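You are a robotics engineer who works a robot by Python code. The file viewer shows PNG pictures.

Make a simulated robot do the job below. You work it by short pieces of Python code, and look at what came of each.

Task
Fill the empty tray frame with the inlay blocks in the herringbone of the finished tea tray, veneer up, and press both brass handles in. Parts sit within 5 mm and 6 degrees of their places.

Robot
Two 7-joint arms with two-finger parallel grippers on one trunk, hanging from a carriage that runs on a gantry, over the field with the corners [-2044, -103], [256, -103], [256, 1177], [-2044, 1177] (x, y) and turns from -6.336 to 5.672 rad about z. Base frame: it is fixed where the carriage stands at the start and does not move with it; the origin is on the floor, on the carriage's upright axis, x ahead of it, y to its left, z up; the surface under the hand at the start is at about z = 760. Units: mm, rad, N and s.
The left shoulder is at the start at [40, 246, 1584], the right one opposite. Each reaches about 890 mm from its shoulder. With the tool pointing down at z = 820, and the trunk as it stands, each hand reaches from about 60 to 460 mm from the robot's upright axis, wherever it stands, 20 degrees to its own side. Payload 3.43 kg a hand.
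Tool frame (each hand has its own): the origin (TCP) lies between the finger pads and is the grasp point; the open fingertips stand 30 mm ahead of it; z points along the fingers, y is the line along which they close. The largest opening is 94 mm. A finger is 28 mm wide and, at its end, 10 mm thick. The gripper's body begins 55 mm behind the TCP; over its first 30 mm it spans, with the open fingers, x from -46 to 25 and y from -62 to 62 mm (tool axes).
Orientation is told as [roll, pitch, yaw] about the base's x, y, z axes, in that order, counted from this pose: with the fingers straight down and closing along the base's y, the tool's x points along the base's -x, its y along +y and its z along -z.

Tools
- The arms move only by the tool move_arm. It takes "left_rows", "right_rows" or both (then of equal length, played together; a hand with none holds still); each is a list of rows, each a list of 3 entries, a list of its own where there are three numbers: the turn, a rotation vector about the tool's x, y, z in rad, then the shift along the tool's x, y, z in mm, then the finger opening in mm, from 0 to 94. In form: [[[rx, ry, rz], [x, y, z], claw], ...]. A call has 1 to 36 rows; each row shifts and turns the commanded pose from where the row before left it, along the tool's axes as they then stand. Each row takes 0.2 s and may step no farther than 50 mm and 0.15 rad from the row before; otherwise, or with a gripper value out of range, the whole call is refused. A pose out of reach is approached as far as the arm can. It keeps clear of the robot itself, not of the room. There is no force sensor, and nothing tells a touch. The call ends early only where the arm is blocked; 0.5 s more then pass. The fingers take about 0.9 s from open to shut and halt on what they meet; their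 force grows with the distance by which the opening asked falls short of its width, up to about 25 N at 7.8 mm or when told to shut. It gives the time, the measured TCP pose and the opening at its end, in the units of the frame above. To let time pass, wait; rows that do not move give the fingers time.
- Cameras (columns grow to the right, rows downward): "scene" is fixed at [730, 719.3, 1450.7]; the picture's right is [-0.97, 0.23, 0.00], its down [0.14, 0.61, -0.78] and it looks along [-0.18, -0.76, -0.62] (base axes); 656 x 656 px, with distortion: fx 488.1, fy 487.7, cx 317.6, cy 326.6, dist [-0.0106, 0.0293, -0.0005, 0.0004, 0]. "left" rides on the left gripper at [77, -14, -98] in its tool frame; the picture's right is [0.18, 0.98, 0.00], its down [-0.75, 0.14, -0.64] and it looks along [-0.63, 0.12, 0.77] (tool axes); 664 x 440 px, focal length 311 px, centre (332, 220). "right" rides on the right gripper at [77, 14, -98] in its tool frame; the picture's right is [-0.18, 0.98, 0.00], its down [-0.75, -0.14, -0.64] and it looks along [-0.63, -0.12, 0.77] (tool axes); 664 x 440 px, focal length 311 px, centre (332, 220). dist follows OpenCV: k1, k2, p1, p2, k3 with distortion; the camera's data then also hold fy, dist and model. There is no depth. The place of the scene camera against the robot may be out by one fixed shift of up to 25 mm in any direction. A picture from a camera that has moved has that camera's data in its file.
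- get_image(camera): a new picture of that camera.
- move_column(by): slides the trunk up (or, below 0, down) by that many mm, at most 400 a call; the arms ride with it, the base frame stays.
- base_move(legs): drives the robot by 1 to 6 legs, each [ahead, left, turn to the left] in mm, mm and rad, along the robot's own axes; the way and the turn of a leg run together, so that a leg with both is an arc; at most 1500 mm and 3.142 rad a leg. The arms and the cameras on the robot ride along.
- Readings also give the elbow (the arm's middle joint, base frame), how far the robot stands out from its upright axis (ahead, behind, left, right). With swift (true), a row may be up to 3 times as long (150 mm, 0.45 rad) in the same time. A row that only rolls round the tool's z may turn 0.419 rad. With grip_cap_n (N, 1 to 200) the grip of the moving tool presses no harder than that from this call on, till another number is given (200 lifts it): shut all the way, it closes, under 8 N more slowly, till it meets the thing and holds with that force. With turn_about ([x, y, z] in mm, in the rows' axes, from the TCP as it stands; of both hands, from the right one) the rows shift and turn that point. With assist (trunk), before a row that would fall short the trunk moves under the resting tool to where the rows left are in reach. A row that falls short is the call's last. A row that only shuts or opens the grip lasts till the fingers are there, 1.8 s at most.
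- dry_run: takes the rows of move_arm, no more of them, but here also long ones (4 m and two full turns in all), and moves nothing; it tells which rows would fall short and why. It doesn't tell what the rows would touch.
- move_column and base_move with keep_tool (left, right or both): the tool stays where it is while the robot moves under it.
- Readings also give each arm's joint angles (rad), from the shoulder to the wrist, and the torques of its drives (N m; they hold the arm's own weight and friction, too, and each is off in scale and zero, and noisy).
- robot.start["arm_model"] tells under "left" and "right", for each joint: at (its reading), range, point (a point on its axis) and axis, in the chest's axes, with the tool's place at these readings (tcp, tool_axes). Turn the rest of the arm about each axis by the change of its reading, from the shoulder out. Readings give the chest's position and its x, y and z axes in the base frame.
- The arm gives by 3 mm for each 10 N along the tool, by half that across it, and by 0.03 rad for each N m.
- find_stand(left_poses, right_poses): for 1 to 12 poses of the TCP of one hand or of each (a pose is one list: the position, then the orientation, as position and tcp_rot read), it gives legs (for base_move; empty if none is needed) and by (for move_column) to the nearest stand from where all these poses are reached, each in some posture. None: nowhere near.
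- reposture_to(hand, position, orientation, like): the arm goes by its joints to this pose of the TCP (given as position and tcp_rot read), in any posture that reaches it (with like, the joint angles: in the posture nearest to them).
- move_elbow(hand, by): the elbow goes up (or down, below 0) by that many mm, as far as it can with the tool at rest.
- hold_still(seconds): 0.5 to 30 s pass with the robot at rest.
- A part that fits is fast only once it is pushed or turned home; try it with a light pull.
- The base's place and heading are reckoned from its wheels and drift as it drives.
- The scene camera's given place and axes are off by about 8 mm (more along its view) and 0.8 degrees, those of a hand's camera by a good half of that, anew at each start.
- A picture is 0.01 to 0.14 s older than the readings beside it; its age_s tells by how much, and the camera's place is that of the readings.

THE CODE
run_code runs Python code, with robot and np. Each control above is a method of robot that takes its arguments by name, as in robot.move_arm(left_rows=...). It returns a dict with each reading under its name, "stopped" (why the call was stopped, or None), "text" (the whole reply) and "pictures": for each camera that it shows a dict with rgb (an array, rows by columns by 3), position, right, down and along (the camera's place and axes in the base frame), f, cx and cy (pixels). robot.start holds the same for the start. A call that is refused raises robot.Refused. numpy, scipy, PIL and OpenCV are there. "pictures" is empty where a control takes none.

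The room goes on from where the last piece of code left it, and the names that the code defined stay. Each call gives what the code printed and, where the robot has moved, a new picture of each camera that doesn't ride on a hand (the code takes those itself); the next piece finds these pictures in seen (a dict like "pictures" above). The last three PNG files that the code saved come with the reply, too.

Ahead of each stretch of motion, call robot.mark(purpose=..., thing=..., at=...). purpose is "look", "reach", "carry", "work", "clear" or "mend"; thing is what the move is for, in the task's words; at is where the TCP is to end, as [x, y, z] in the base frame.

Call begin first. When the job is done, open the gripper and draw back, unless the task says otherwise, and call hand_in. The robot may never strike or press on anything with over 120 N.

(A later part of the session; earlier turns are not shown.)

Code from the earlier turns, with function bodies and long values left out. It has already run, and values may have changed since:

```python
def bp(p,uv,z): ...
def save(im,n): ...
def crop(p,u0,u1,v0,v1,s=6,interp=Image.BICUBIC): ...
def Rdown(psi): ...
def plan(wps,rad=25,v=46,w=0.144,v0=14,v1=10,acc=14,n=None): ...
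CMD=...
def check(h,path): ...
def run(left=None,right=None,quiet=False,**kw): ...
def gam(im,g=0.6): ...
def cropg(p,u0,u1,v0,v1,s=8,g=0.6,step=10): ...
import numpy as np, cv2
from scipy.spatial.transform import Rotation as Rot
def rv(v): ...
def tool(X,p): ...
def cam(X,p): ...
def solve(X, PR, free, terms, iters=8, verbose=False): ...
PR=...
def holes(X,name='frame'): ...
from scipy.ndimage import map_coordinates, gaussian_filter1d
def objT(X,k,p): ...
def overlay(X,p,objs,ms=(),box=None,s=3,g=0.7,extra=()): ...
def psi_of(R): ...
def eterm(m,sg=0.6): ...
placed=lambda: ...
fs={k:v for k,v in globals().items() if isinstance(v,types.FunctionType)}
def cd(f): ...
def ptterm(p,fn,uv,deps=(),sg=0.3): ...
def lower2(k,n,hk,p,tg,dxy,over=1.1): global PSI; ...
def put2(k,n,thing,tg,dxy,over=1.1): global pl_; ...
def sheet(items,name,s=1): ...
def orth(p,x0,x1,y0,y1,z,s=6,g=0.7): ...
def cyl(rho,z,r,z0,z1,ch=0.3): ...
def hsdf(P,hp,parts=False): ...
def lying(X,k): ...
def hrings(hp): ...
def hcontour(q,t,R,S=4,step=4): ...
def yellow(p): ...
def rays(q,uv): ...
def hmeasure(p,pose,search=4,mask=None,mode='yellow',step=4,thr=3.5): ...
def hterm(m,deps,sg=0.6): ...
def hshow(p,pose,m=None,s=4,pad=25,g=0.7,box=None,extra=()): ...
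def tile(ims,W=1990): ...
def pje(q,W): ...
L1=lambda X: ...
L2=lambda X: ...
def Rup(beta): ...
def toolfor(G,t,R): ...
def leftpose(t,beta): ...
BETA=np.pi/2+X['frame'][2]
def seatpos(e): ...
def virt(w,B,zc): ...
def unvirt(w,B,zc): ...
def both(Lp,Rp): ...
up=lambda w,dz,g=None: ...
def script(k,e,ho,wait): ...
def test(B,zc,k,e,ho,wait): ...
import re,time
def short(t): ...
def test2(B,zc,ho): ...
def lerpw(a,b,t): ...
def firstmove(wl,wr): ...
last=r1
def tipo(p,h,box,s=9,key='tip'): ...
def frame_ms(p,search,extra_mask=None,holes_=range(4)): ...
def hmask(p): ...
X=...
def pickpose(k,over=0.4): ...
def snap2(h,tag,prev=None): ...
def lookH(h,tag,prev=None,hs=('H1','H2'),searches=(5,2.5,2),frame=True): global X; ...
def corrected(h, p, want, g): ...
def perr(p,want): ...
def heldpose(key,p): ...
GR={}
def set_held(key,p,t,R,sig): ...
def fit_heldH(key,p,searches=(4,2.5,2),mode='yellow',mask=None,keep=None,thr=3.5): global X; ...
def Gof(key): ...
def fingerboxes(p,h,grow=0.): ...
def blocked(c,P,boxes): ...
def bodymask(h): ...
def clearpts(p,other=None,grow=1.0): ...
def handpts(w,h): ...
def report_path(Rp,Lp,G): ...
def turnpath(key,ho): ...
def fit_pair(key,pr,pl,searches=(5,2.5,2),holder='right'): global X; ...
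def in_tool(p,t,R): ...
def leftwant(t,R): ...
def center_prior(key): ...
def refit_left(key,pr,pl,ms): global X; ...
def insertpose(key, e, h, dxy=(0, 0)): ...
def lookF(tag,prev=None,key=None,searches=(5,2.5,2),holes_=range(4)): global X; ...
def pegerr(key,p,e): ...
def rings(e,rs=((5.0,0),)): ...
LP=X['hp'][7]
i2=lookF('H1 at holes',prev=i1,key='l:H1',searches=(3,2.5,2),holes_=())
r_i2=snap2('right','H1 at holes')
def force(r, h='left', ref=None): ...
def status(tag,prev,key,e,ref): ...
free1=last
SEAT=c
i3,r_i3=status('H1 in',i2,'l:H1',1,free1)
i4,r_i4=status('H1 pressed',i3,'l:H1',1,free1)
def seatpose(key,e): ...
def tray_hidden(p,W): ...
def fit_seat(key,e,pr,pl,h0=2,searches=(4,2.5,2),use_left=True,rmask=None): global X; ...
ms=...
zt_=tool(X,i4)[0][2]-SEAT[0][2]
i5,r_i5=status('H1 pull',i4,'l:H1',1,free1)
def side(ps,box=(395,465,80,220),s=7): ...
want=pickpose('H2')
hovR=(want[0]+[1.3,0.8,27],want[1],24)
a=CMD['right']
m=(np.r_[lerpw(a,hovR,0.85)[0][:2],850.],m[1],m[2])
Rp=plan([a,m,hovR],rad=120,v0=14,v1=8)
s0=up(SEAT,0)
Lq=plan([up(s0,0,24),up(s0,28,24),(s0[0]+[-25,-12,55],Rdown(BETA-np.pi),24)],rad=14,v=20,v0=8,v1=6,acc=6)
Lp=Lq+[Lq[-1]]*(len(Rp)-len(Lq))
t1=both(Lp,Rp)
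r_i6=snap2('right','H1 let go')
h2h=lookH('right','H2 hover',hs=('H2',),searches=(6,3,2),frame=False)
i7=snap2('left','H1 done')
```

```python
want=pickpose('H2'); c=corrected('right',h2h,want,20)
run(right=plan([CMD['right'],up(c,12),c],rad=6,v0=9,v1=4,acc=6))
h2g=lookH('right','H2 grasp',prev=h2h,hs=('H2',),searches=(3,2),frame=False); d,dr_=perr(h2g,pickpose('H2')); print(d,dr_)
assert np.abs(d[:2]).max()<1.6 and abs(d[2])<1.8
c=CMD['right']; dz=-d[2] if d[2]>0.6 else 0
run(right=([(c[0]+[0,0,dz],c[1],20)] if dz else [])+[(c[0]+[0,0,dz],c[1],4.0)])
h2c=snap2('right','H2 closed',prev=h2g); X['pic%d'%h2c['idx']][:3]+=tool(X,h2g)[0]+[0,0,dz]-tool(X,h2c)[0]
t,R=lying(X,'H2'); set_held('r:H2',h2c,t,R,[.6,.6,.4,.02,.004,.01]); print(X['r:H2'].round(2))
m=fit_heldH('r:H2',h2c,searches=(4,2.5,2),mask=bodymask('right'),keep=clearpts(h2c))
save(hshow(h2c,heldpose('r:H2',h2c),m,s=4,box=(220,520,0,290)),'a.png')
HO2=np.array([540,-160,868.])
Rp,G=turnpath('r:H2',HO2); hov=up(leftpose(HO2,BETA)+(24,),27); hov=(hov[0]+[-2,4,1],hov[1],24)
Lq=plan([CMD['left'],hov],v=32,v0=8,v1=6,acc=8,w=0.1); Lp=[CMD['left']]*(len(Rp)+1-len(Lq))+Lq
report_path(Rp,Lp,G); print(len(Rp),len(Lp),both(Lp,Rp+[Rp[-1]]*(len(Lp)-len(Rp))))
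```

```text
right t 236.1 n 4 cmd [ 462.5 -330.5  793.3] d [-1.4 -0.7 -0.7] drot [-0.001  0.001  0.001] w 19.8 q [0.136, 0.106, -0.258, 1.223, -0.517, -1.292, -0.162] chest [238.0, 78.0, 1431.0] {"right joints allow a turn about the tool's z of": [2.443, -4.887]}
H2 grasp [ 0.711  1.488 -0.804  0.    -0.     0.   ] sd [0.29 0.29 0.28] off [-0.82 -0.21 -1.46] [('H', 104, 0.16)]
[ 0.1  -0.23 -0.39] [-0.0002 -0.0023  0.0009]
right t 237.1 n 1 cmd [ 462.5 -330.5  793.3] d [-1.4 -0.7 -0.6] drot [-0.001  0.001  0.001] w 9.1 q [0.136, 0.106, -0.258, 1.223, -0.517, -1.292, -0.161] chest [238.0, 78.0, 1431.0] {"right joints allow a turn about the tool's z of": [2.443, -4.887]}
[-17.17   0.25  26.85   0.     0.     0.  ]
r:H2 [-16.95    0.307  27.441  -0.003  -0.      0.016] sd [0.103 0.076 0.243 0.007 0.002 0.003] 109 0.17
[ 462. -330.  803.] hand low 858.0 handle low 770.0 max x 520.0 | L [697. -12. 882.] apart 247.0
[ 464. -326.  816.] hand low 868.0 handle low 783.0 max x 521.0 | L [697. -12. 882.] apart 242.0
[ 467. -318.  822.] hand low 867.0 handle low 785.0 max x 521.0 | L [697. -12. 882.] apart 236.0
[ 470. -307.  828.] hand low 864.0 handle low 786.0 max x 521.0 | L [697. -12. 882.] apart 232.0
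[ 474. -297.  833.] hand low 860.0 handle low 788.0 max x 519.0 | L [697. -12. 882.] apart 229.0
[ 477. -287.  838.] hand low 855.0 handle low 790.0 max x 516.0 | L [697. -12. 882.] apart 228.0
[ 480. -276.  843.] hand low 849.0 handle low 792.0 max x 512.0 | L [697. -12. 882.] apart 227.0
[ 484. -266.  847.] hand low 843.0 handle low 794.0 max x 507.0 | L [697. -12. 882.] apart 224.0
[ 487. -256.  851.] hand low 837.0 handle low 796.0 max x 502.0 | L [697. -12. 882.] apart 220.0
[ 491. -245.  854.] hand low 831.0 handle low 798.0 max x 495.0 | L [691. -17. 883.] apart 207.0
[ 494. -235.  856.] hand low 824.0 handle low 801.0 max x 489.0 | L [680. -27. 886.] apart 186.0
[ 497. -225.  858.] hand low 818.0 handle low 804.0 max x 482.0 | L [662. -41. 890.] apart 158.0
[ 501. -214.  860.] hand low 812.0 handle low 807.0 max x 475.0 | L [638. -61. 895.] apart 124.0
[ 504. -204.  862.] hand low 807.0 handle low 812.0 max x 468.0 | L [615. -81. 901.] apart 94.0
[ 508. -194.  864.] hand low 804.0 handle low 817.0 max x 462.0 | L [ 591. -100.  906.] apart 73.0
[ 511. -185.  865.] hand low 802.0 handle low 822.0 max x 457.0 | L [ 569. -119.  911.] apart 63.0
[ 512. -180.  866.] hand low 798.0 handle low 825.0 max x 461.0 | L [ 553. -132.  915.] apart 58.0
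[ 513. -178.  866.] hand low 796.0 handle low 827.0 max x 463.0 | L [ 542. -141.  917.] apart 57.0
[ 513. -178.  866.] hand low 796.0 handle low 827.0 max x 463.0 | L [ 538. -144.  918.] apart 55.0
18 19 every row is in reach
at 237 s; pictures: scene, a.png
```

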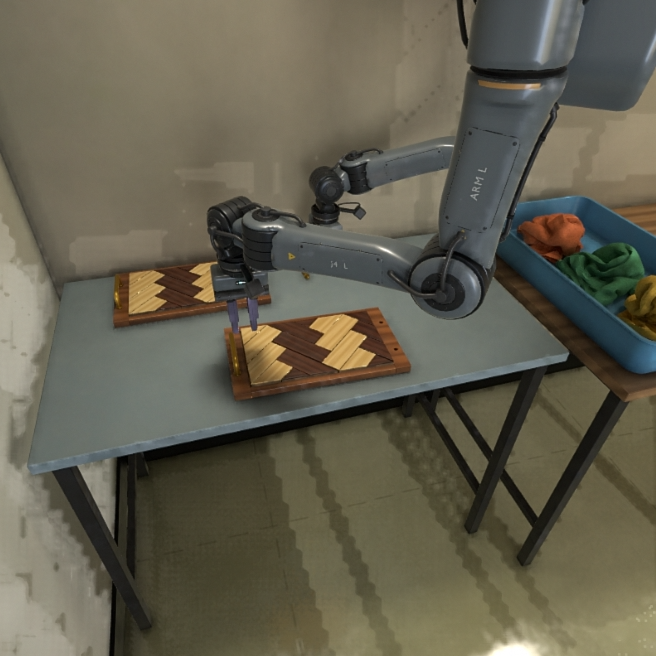

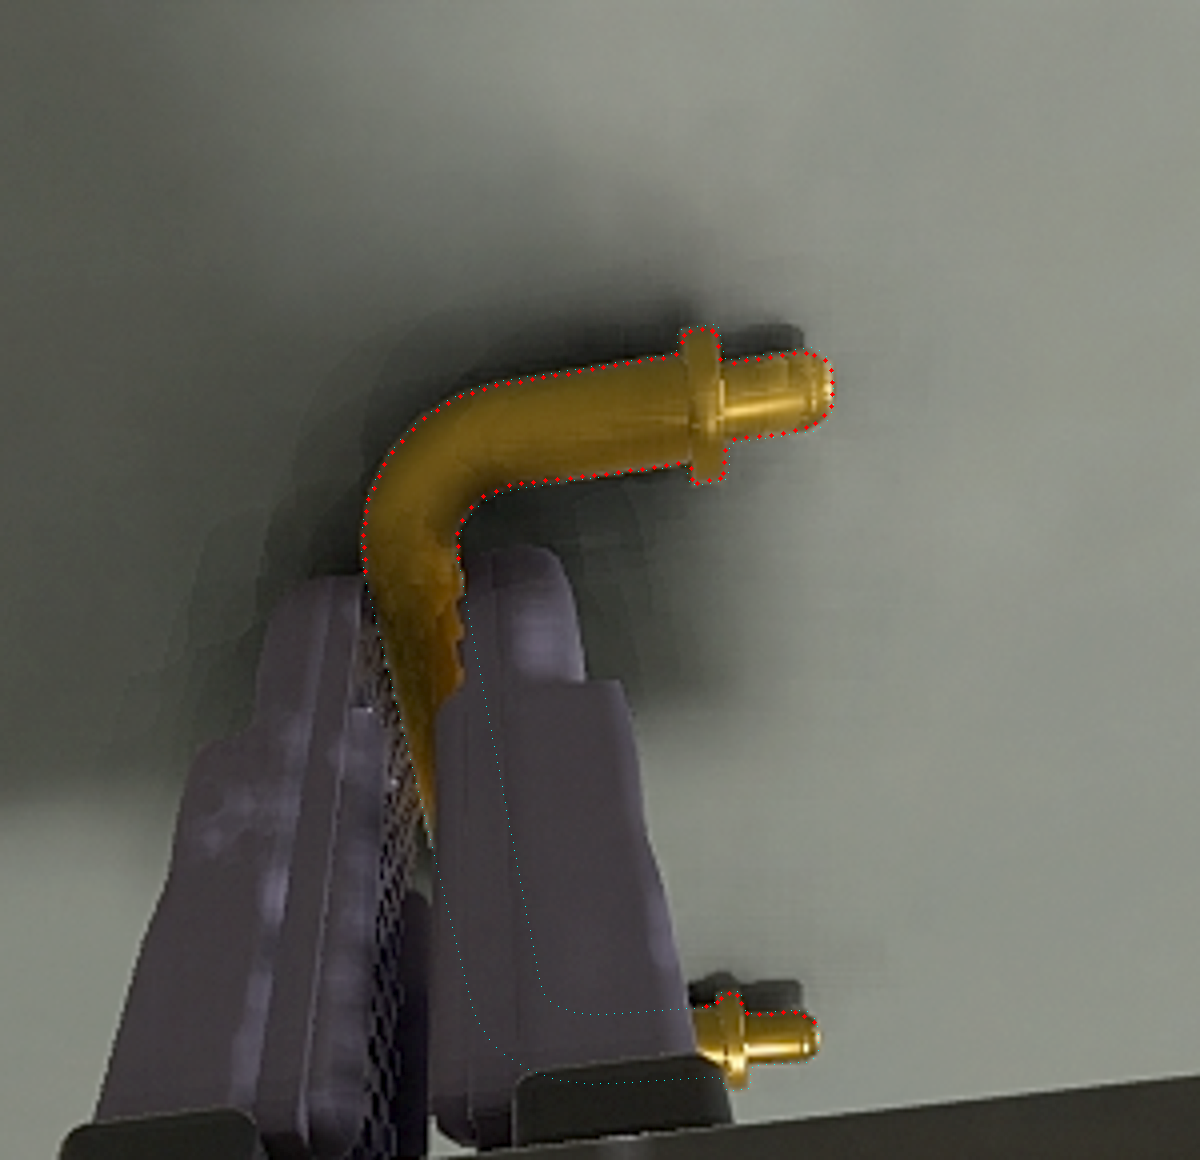

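```python
SL=12.8
robot.mark(purpose='carry',thing='second brass handle',at=[float(v) for v in Rp[-1][0]])
run(left=Lp,right=Rp); PSI=psi_of(CMD['left'][1])
hro=snap2('right','H2 shown'); hlo=snap2('left','H2 hover')
g0=X['r:H2'].copy(); PR['r:H2']=(g0.copy(),np.array([.15,.1,.25,.01,.003,.004]))
ms=fit_pair('r:H2',hro,hlo,searches=(6,3,2)); print('change',(X['r:H2']-g0).round(3))
t,R=heldpose('r:H2',hro)(X); print('handle',t.round(2),'tilt from upright',Rot.from_matrix(R@Rup(BETA).T).as_rotvec().round(4))
want=leftwant(t,R); print(perr(hlo,want))
save(tile([hshow(hlo,heldpose('r:H2',hro),ms[1],s=5,box=(240,420,30,260)),hshow(hro,heldpose('r:H2',hro),ms[0],s=5,box=(260,450,60,290))]),'a.png')
```

```text
left t 241.3 n 19 cmd [ 537.9 -144.4  918.2] d [ 0.1 -1.5 -1.3] drot [ 0.008 -0.002  0.002] w 24.0 q [0.021, -0.028, -0.557, 1.66, -0.141, -1.698, -0.166] chest [237.9, 77.9, 1431.0] {"left joints allow a turn about the tool's z of": [2.269, -4.189], "right joints allow a turn about the tool's z of": [5.411, -2.618]}
right t 241.3 n 19 cmd [ 513.1 -177.7  866.5] d [-1.6 -0.7 -1.2] drot [-0.001  0.001 -0.002] w 9.1 q [0.126, 0.335, -1.368, 1.056, 0.815, 0.574, -0.86] chest [237.9, 77.9, 1431.0] {"left joints allow a turn about the tool's z of": [2.269, -4.189], "right joints allow a turn about the tool's z of": [5.411, -2.618]}
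r:H2 [-17.063   0.317  27.995   0.005   0.      0.01 ] sd [0.075 0.057 0.164 0.004 0.001 0.002] [array([-1.39 ,  2.156, -0.174,  0.   ,  0.   ,  0.001]), array([-0.33 , -0.805, -0.842, -0.   ,  0.001,  0.   ])] [(105, 0.25), (80, 0.13), (40, 0.12)]
change [-0.113  0.009  0.554  0.008  0.001 -0.006]
handle [ 538.31 -158.83  867.29] tilt from upright [0.0008 0.0089 0.0042]
(array([-0.24,  0.87, 25.89]), array([ 0.0074, -0.0015, -0.0018]))
at 241 s; pictures: scene, a.png
```

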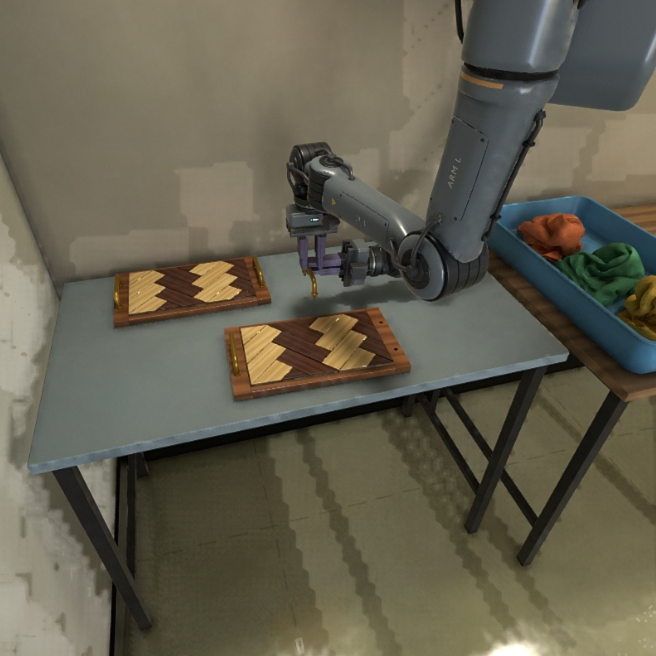

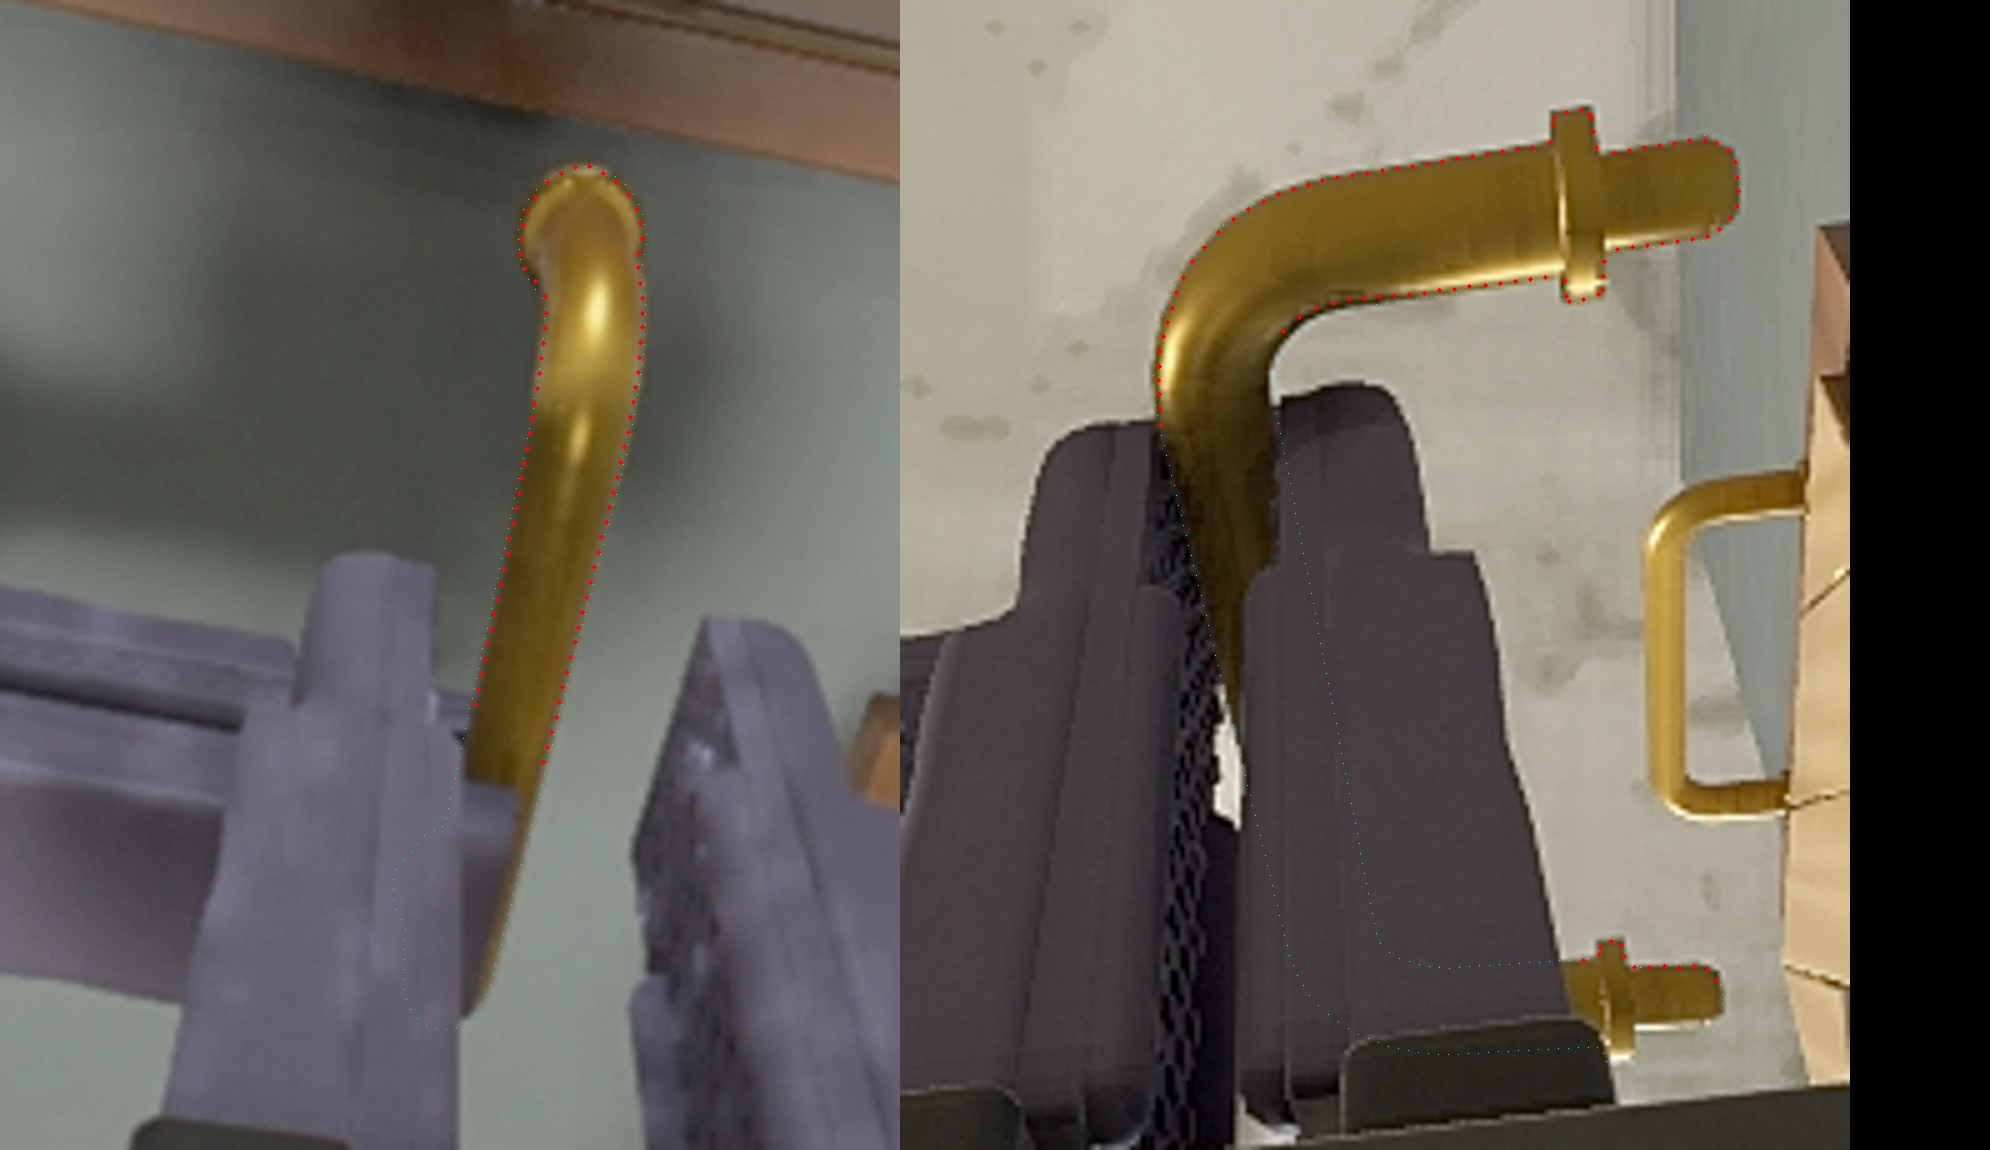

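```python
DL=11.5; want=leftwant(t,R); c=corrected('left',hlo,want,20)
robot.mark(purpose='reach',thing='second brass handle',at=[float(v) for v in want[0]])
run(left=plan([CMD['left'],(c[0]+[0,1.0,14],c[1],22),(c[0]+[0,0.3,0],c[1],20)],rad=6,v0=8,v1=4,acc=4))
hr2=snap2('right','H2 meet',prev=hro); X['pic%d'%hr2['idx']][:3]+=tool(X,hro)[0]-tool(X,hr2)[0]; hl2=snap2('left','H2 meet',prev=hlo)
PR['r:H2']=(X['r:H2'].copy(),np.array([.1,.08,.2,.005,.002,.003]))
ms=fit_pair('r:H2',hr2,hl2,searches=(4,2.5,2)); t,R=heldpose('r:H2',hr2)(X); d,dr_=perr(hl2,leftwant(t,R)); print(d,dr_)
save(tile([hshow(hl2,heldpose('r:H2',hr2),ms[1],s=4,box=(220,420,20,280)),hshow(hr2,heldpose('r:H2',hr2),ms[0],s=4,box=(210,450,60,300))]),'b.png')
assert abs(d[0])<1.0 and -1.5<d[1]<2.5 and abs(d[2])<2.6
c=CMD['left']; run(left=[(c[0],c[1],0.0)])
hr3=snap2('right','H2 both',prev=hr2); hl3=snap2('left','H2 both',prev=hl2); X['pic%d'%hr3['idx']][:3]+=tool(X,hr2)[0]-tool(X,hr3)[0]
assert 7.5<last['left_gripper_width']<10.5
ms=fit_pair('r:H2',hr3,hl3,searches=(3,2.5,2)); t,R=heldpose('r:H2',hr3)(X); set_held('l:H2',hl3,t,R,[.4,.3,.8,.02,.008,.008]); print(X['l:H2'].round(2),GR['l:H2'].round(3))
a=CMD['right']; back=(a[0]-a[1][:,2]*65+[0,0,6],a[1],26)
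robot.mark(purpose='clear',thing='second brass handle',at=[float(v) for v in back[0]])
run(right=[(a[0],a[1],26)]+plan([(a[0],a[1],26),back],v0=10,v1=12))
hr4=snap2('right','H2 given',prev=hr3); hl4=snap2('left','H2 given',prev=hl3)
g0=X['l:H2'].copy(); ms=fit_pair('l:H2',hr4,hl4,searches=(5,2.5,2),holder='left'); print('change',(X['l:H2']-g0).round(3)); refit_left('l:H2',hr4,hl4,ms)
save(tile([hshow(hl4,heldpose('l:H2',hl4),ms[1],s=4,box=(220,420,20,280)),hshow(hr4,heldpose('l:H2',hl4),ms[0],s=4,box=(180,470,20,280))]),'a.png')
```

```text
left t 242.5 n 4 cmd [ 538.1 -145.   890.3] d [ 1.5 -1.4 -1.9] drot [ 0.007 -0.001 -0.001] w 19.7 q [0.024, -0.023, -0.56, 1.583, -0.141, -1.616, -0.164] chest [238.0, 78.0, 1431.0] {"left joints allow a turn about the tool's z of": [4.014, -4.538]}
r:H2 [-17.123   0.278  28.22    0.005   0.001   0.01 ] sd [0.062 0.052 0.138 0.003 0.001 0.002] [array([-1.381,  2.261, -0.972, -0.   ,  0.   ,  0.   ]), array([-0.729,  0.18 , -0.523,  0.   ,  0.001,  0.   ])] [(105, 0.24), (83, 0.25), (42, 0.12)]
[0.61 0.45 1.19] [-0.0004  0.0001  0.0001]
left t 243.3 n 1 cmd [ 538.1 -145.   890.3] d [ 1.1 -1.3 -2. ] drot [ 0.008 -0.001  0.005] w 8.7 q [0.024, -0.021, -0.562, 1.583, -0.138, -1.616, -0.161] chest [238.0, 78.1, 1431.0] {"left joints allow a turn about the tool's z of": [4.014, -4.538]}
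r:H2 [-17.128   0.297  28.216   0.005   0.001   0.012] sd [0.064 0.05  0.14  0.003 0.001 0.002] [array([-1.118,  2.101, -0.395, -0.   ,  0.   ,  0.   ]), array([-0.529, -0.248, -0.767,  0.   ,  0.001, -0.001])] [(105, 0.25), (58, 0.17), (42, 0.14)]
[-12.54  -0.41  20.58   0.     0.     0.  ] [[ 1.    -0.004  0.002]
 [ 0.004  1.    -0.009]
 [-0.002  0.009  1.   ]]
right t 245.1 n 5 cmd [ 448.2 -179.4  868.2] d [-2.7 -0.8 -0.7] drot [-0.002  0.004  0.003] w 25.9 q [0.042, 0.464, -1.384, 1.178, 0.874, 0.606, -0.866] chest [237.8, 78.0, 1431.0] {"right joints allow a turn about the tool's z of": [5.411, -2.443]}
l:H2 [-12.543  -0.452  20.741  -0.     -0.002   0.003] sd [0.157 0.186 0.458 0.004 0.004 0.005] [array([-0.482,  1.718, -0.127,  0.   ,  0.   ,  0.   ]), array([-1.037, -0.806, -0.86 , -0.   ,  0.001,  0.001])] [(104, 0.18), (58, 0.14), (42, 0.13)]
change [ 0.001 -0.039  0.161 -0.    -0.002  0.003]
l:H2 [-12.543  -0.239  20.785  -0.002  -0.002  -0.002] [0.147 0.116 0.401 0.004 0.003 0.003] [ 0.0078 -0.0003  0.0015] [0.18, 0.15, 0.93]
at 245 s; pictures: scene, b.png, a.png
```

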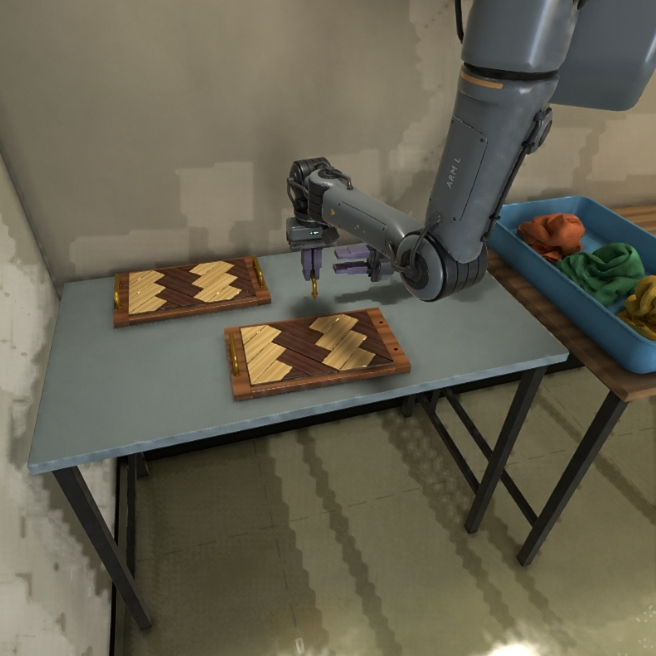

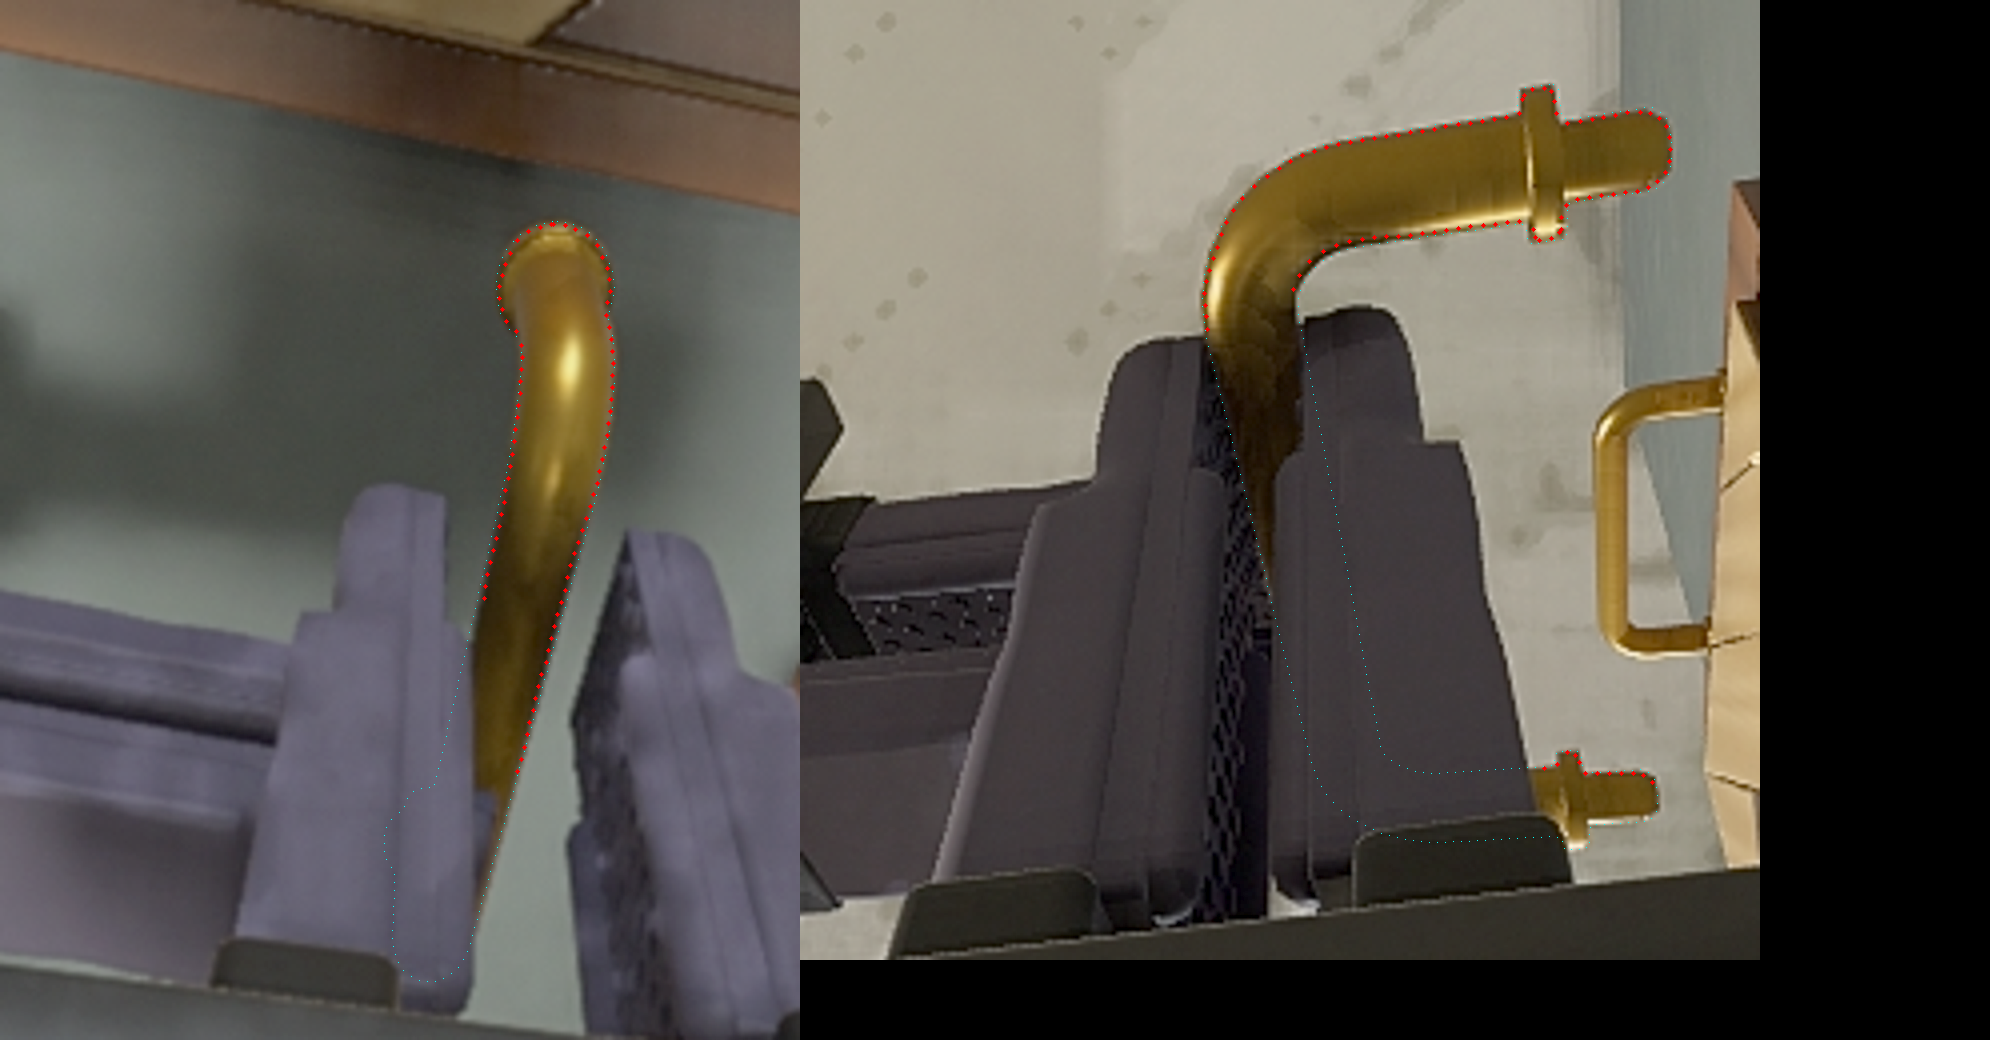

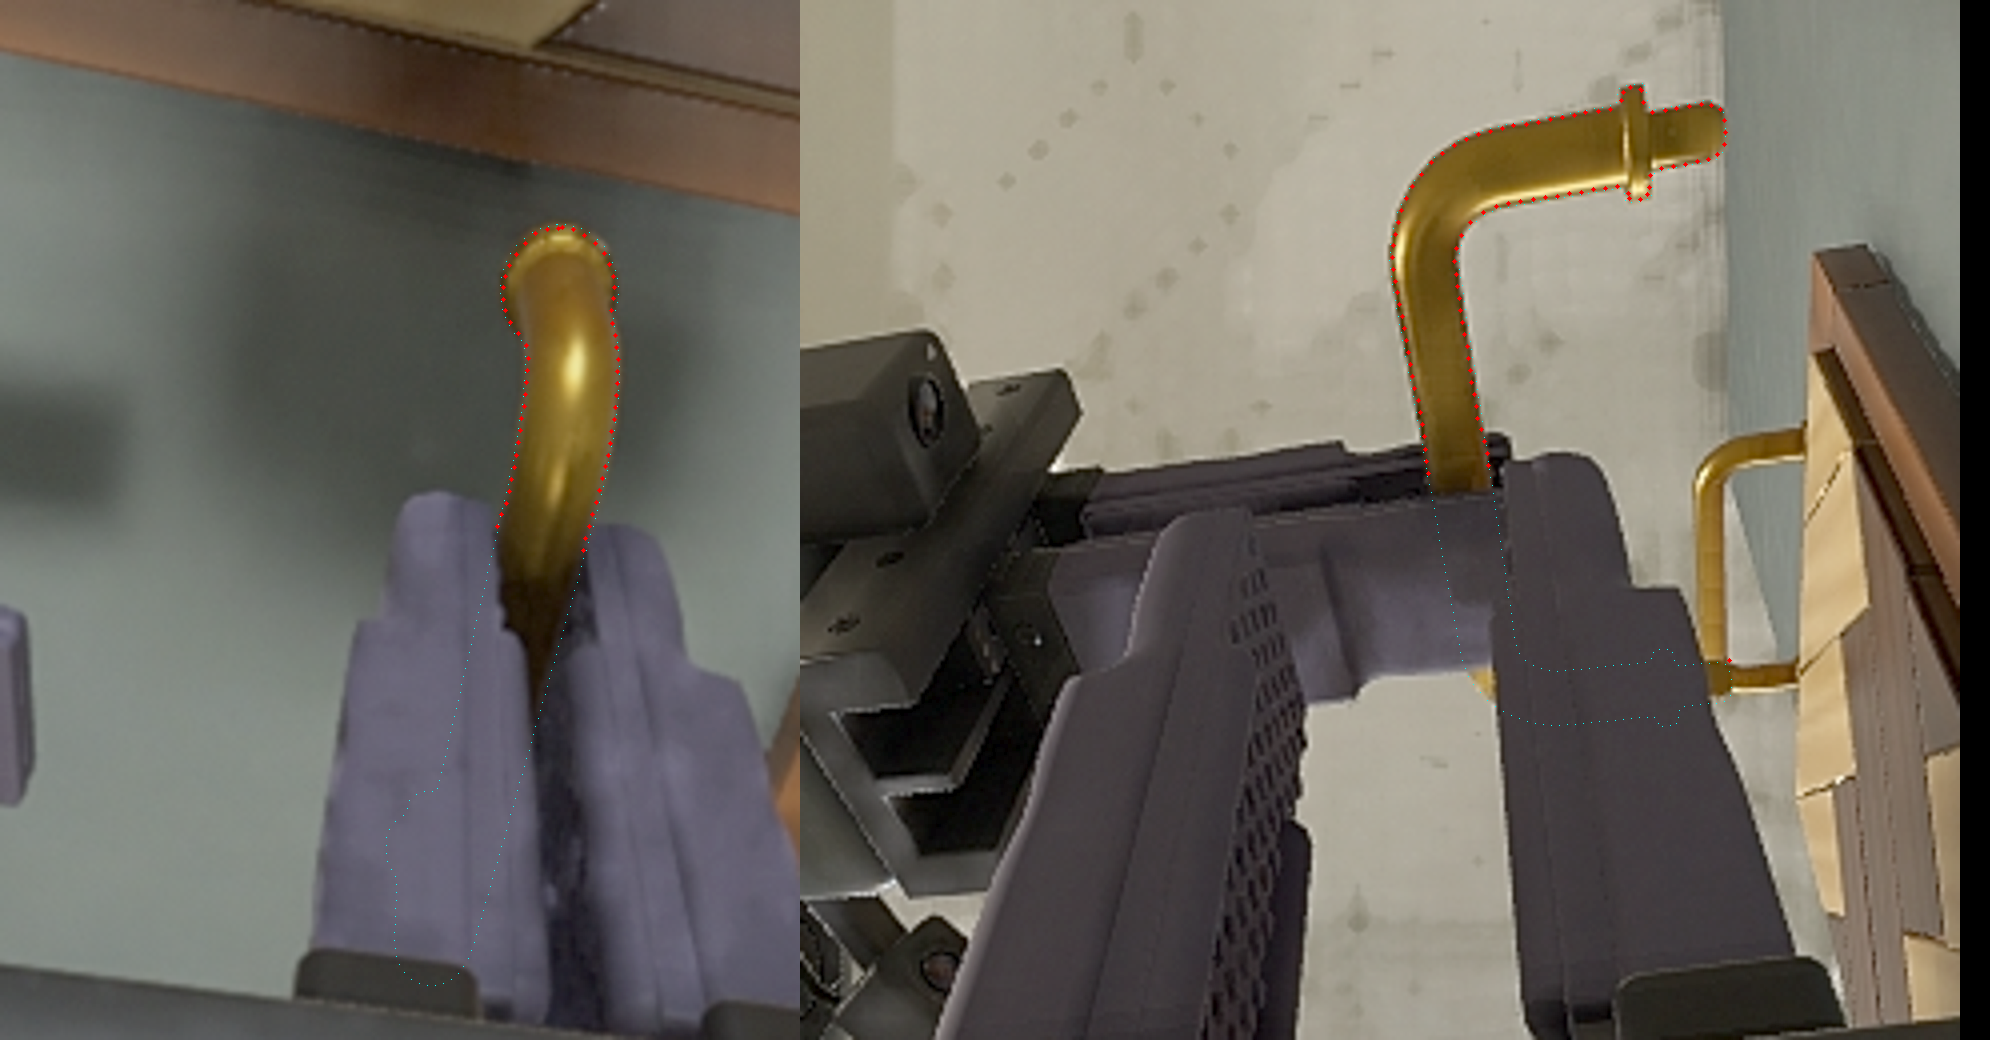

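```python
want=insertpose('l:H2',0,20,(0,-8)); c=corrected('left',hl4,want,0.0); a=CMD['left']
m=lerpw(a,c,0.5); m=(np.array([485,-55,872.]),m[1],0.0)
Lp=plan([a,m,c],rad=70,v1=6); G=Gof('l:H2'); wr_=CMD['right']
RF=np.array([[x,y,z] for x in(-14,0,14) for y in(-28,-13,13,28) for z in(30,10,-10,-30,-50)],float)@wr_[1].T+wr_[0]; RA=np.vstack([RF,handpts(wr_,'right')])
dmin=[]
for w0,w1 in zip([a]+Lp[:-1],Lp):
    for f_ in(0.5,1):
        w=lerpw(w0,w1,f_); Hh=np.vstack(hrings(X['hp']))[::8]@(w[1]@G[1]).T+w[0]+w[1]@G[0]; LA=np.vstack([Hh,handpts(w,'left')])
        dmin.append((int(np.linalg.norm(LA[:,None]-RA[None],axis=2).min()),int(Hh[:,2].min())))
print(dmin); t1=check('left',Lp+[up(c,-30)]); print(t1); assert min(d_ for d_,_ in dmin)>30 and 'every row' in t1
robot.mark(purpose='carry',thing='second brass handle',at=[float(v) for v in insertpose('l:H2',0,0)[0]])
run(left=Lp)
j1=lookF('H2 over holes',key='l:H2'); pegerr('l:H2',j1,0)
save(overlay(X,j1,['frame'],j1['ms'],box=(0,664,0,330),s=3),'a.png')
save(hshow(j1,heldpose('l:H2',j1),None,s=8,box=(310,410,30,150),extra=rings(0)),'b.png')
```

```text
[(47, 826), (44, 825), (39, 823), (34, 821), (27, 818), (28, 815), (33, 811), (42, 807), (45, 803), (56, 799), (55, 796), (54, 793), (55, 791), (58, 789), (59, 788), (60, 788)]
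every row is in reach
Traceback (most recent call last):
  File "code128", line 10, in <module>
    print(dmin); t1=check('left',Lp+[up(c,-30)]); print(t1); assert min(d_ for d_,_ in dmin)>30 and 'every row' in t1
                                                                    ^^^^^^^^^^^^^^^^^^^^^^^^^^^^^^^^^^^^^^^^^^^^^^^^^
AssertionError
at 245 s; pictures: scene
```

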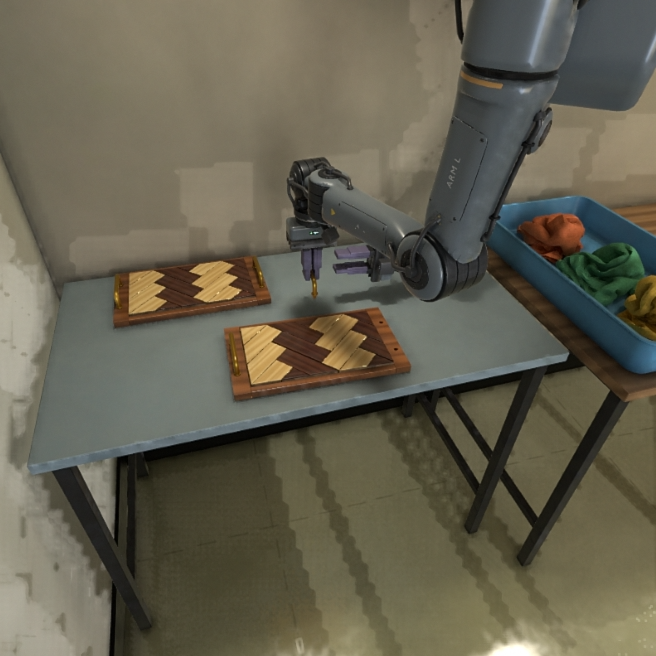

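```python
m=(np.array([505,-50,874.]),m[1],0.0); Lp=plan([a,m,c],rad=70,v1=6); dmin=[]
for w0,w1 in zip([a]+Lp[:-1],Lp):
    for f_ in(0.5,1):
        w=lerpw(w0,w1,f_); Hh=np.vstack(hrings(X['hp']))[::8]@(w[1]@G[1]).T+w[0]+w[1]@G[0]; LA=np.vstack([Hh,handpts(w,'left')])
        dmin.append((int(np.linalg.norm(LA[:,None]-RA[None],axis=2).min()),int(Hh[:,2].min())))
print(dmin); t1=check('left',Lp+[up(c,-30)]); print(t1); assert min(d_ for d_,_ in dmin)>30 and 'every row' in t1
robot.mark(purpose='carry',thing='second brass handle',at=[float(v) for v in insertpose('l:H2',0,0)[0]])
run(left=Lp)
j1=lookF('H2 over holes',key='l:H2'); pegerr('l:H2',j1,0)
save(overlay(X,j1,['frame'],j1['ms'],box=(0,664,0,330),s=3),'a.png')
save(hshow(j1,heldpose('l:H2',j1),None,s=8,box=(310,410,30,150),extra=rings(0)),'b.png')
```

```text
[(47, 826), (45, 825), (43, 823), (40, 821), (36, 818), (40, 815), (44, 811), (54, 807), (53, 803), (60, 799), (60, 796), (57, 792), (57, 791), (58, 789), (59, 788), (60, 788)]
every row is in reach
left t 247.7 n 8 cmd [399.  -10.1 850.8] d [ 0.1  0.2 -0.1] drot [ 0.006 -0.004  0.001] w 8.7 q [-0.215, 0.339, -0.962, 1.869, -0.009, -1.468, 0.145] chest [238.0, 78.0, 1431.0] {"left joints allow a turn about the tool's z of": [5.585, -3.665]}
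Traceback (most recent call last):
  File "code129", line 9, in <module>
    j1=lookF('H2 over holes',key='l:H2'); pegerr('l:H2',j1,0)
  File "code118", line 24, in lookF
    FM=frame_ms(p,se,em,holes_); X,sd,res=solve(X,PR,[kp],[eterm(m) for m in FM],iters=3)
  File "code109", line 7, in frame_ms
    m=measure(X,p,'frame',ALL,search,part='out',mask=mk,step=12,crease=search<3.5); m=thin(m,X) if m else m
  File "code54", line 3, in measure
    m=_measure(X,p,k,objs,*a,**kw)
ValueError: operands could not be broadcast together with shapes (60,3) (101,)
at 248 s; pictures: scene
```

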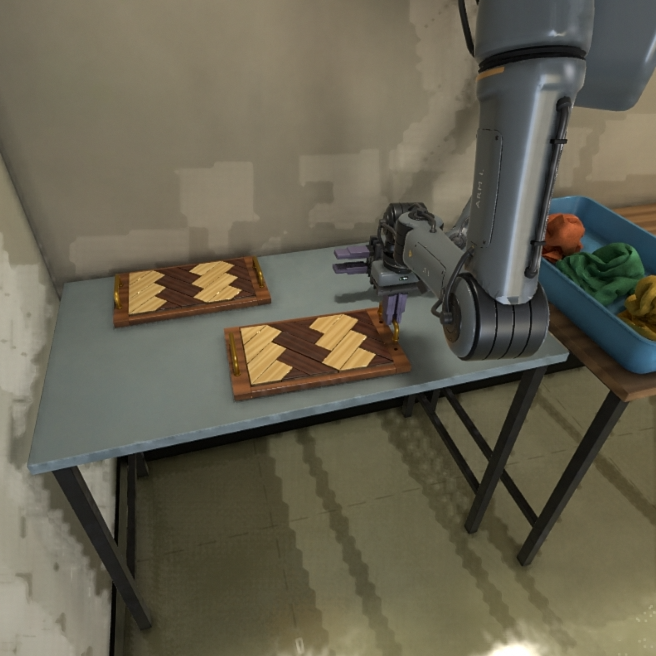

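```python
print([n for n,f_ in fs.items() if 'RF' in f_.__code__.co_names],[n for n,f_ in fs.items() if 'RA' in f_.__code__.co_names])
import linecache,io,contextlib
buf=io.StringIO()
with contextlib.redirect_stdout(buf): cd(fs['_measure'])
for l in buf.getvalue().split('\n'):
    if ' RF' in l or ' RA' in l: print(l)
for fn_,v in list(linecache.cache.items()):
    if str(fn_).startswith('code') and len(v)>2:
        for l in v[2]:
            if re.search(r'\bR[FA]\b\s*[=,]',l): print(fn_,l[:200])
```

```text
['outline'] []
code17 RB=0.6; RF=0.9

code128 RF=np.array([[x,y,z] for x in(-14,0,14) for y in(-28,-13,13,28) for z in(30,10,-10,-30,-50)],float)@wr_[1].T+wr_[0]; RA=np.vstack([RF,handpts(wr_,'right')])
at 248 s; pictures: none, as the robot has not moved
```

```python
RF=0.9
j1=lookF('H2 over holes',key='l:H2'); pegerr('l:H2',j1,0)
save(overlay(X,j1,['frame']+placed(),j1['ms'],box=(0,664,0,330),s=3),'a.png')
save(hshow(j1,heldpose('l:H2',j1),None,s=8,box=(310,410,30,150),extra=rings(0)),'b.png')
```

```text
H2 over holes [-1.18  -0.404 -0.882  0.     0.001  0.001] sd [0.17 0.2  0.39] off [-0.49 -1.43 -1.58] [('frame', 15, 0.03), ('hole', 12, 0.79)]
peg tips from holes: near [ 0.21 -8.31 11.46] far [ 0.34 -8.3  11.74] lean [-0.0031 -0.0018  0.0015]
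at 248 s; pictures: a.png, b.png
```

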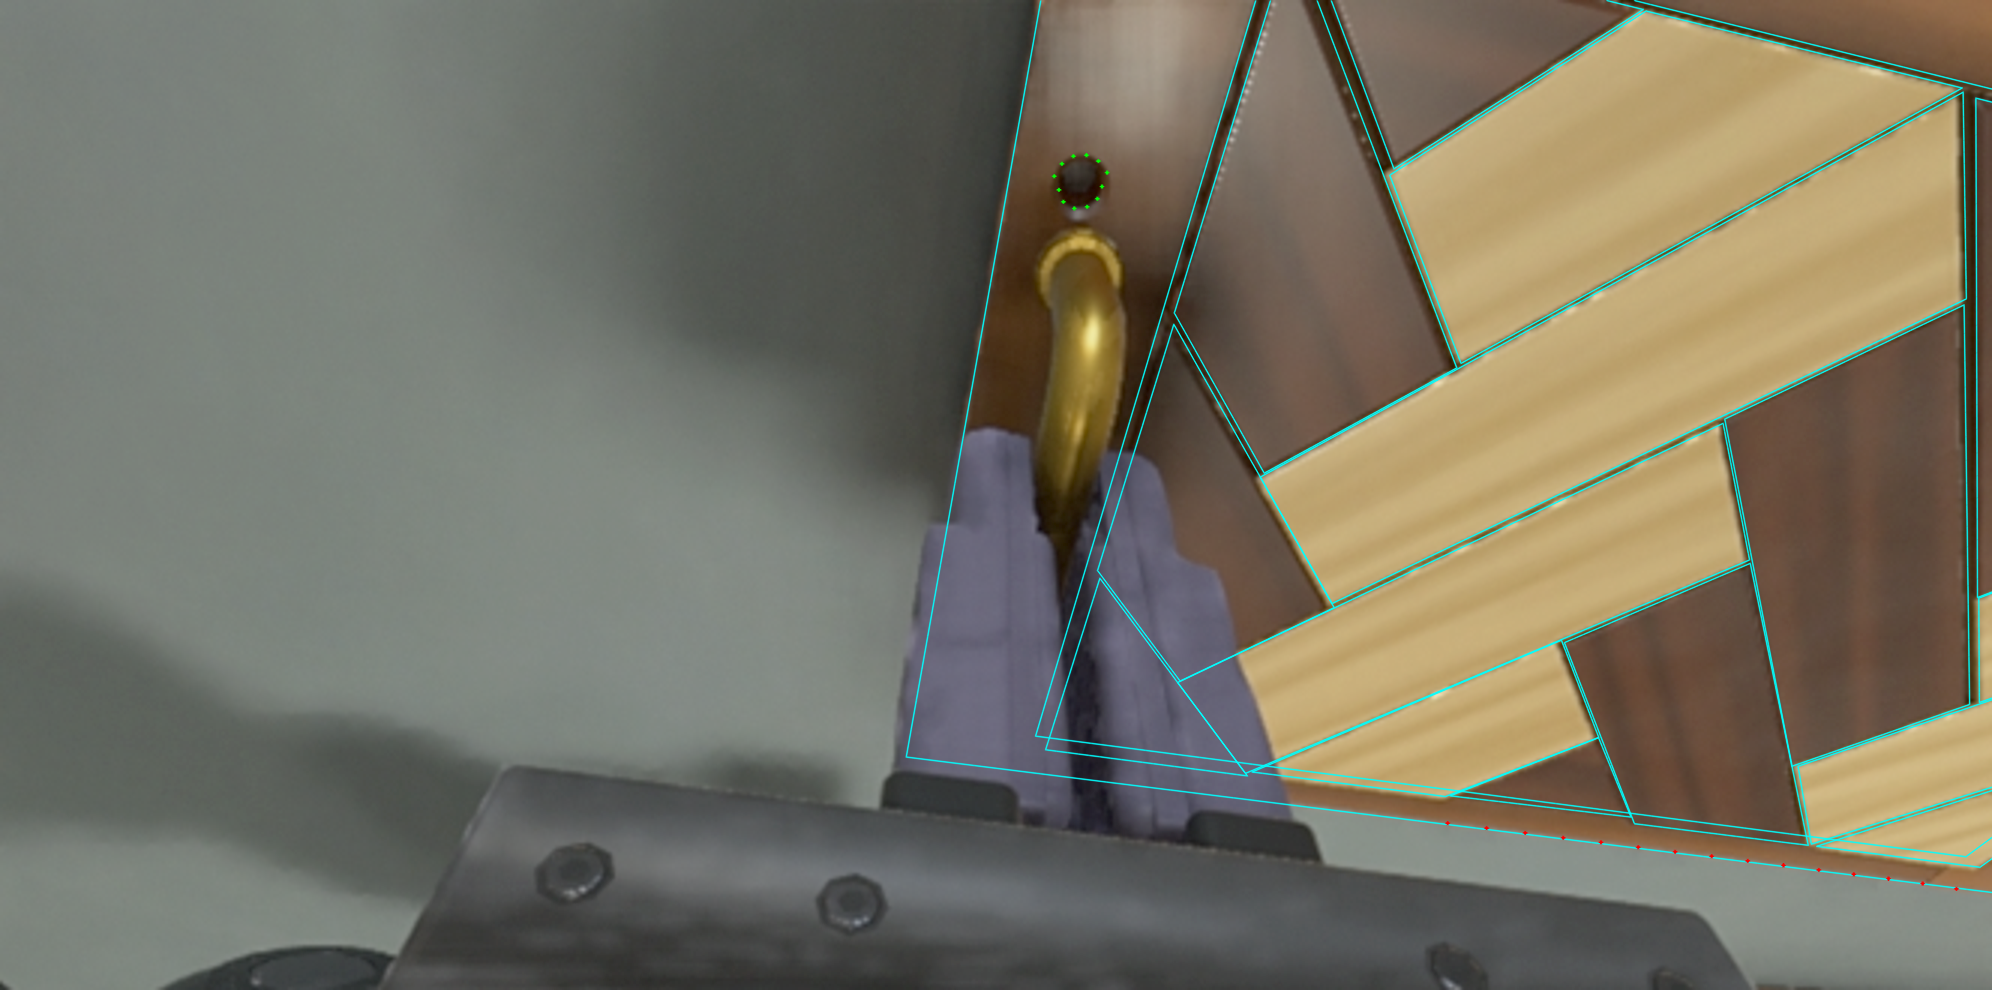

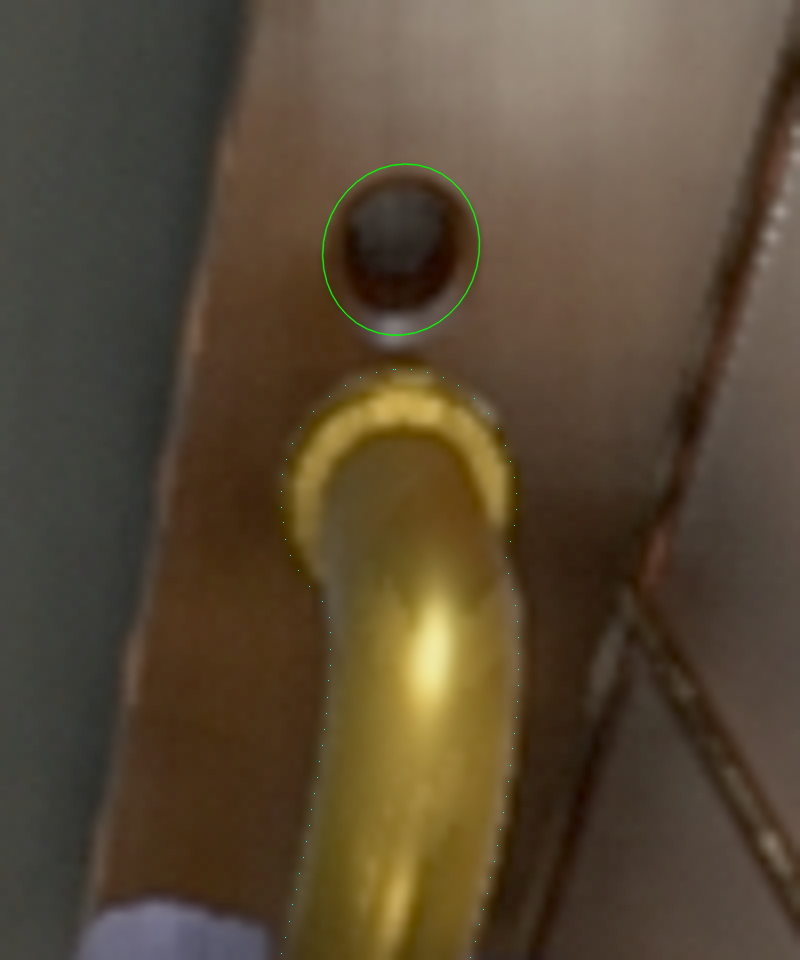

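```python
want=insertpose('l:H2',0,LP+2.6,(-0.1,-0.3)); c=corrected('left',j1,want,0.0)
run(left=plan([CMD['left'],c],v0=5,v1=3,acc=3))
j2=lookF('H2 at holes',prev=j1,key='l:H2',searches=(3,2.5,2),holes_=()); pegerr('l:H2',j2,0)
def edge_u(p,v0,v1,u0,u1):
    f_=p['rgb'][v0:v1,u0:u1].astype(float); ch=f_[...,0]-f_[...,2]; g_=gaussian_filter1d(ch,1.0,axis=1,order=1); return np.c_[u0+np.abs(g_).argmax(1),np.arange(v0,v1)].astype(float)
for p_ in(j1,j2):
    W=bp(cam(X,p_),edge_u(p_,20,120,318,352),X['zt'][0]+X['fz'][0]-1); t_,R_=objT(X,'frame',p_); print('outer edge x',np.median(((W-t_)@R_)[:,0]).round(2),np.percentile(((W-t_)@R_)[:,0],[25,75]).round(2))
save(tile([hshow(j2,heldpose('l:H2',j2),None,s=8,box=(310,410,30,150),extra=rings(0)),hshow(i2,heldpose('l:H1',i2),None,s=8,box=(310,410,30,150),extra=rings(1))]),'b.png'); print(last['left_joint torques'],last['left_position'])
```

```text
left t 248.6 n 3 cmd [398.8  -2.3 841.8] d [-0.4 -1.7 -1.2] drot [ 0.003 -0.006  0.002] w 8.7 q [-0.222, 0.353, -0.967, 1.855, -0.005, -1.44, 0.15] chest [238.0, 78.1, 1431.0] {"left joints allow a turn about the tool's z of": [5.585, -3.316]}
H2 at holes [ 0.002 -0.193  0.112 -0.    -0.    -0.   ] sd [0.8  0.24 0.36] off [-0.37 -1.06 -1.29] [('frame', 8, 0.11)]
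peg tips from holes: near [ 0.12 -0.12  2.79] far [ 0.15 -0.11  3.06] lean [-0.003  -0.0017  0.0002]
outer edge x -174.54 [-174.84 -174.19]
outer edge x -173.69 [-174.07 -173.37]
[1.06, -2.26, 0.25, 7.35, -0.04, -0.1, 0.01] [398.4, -4.0, 840.6]
at 249 s; pictures: scene, b.png
```

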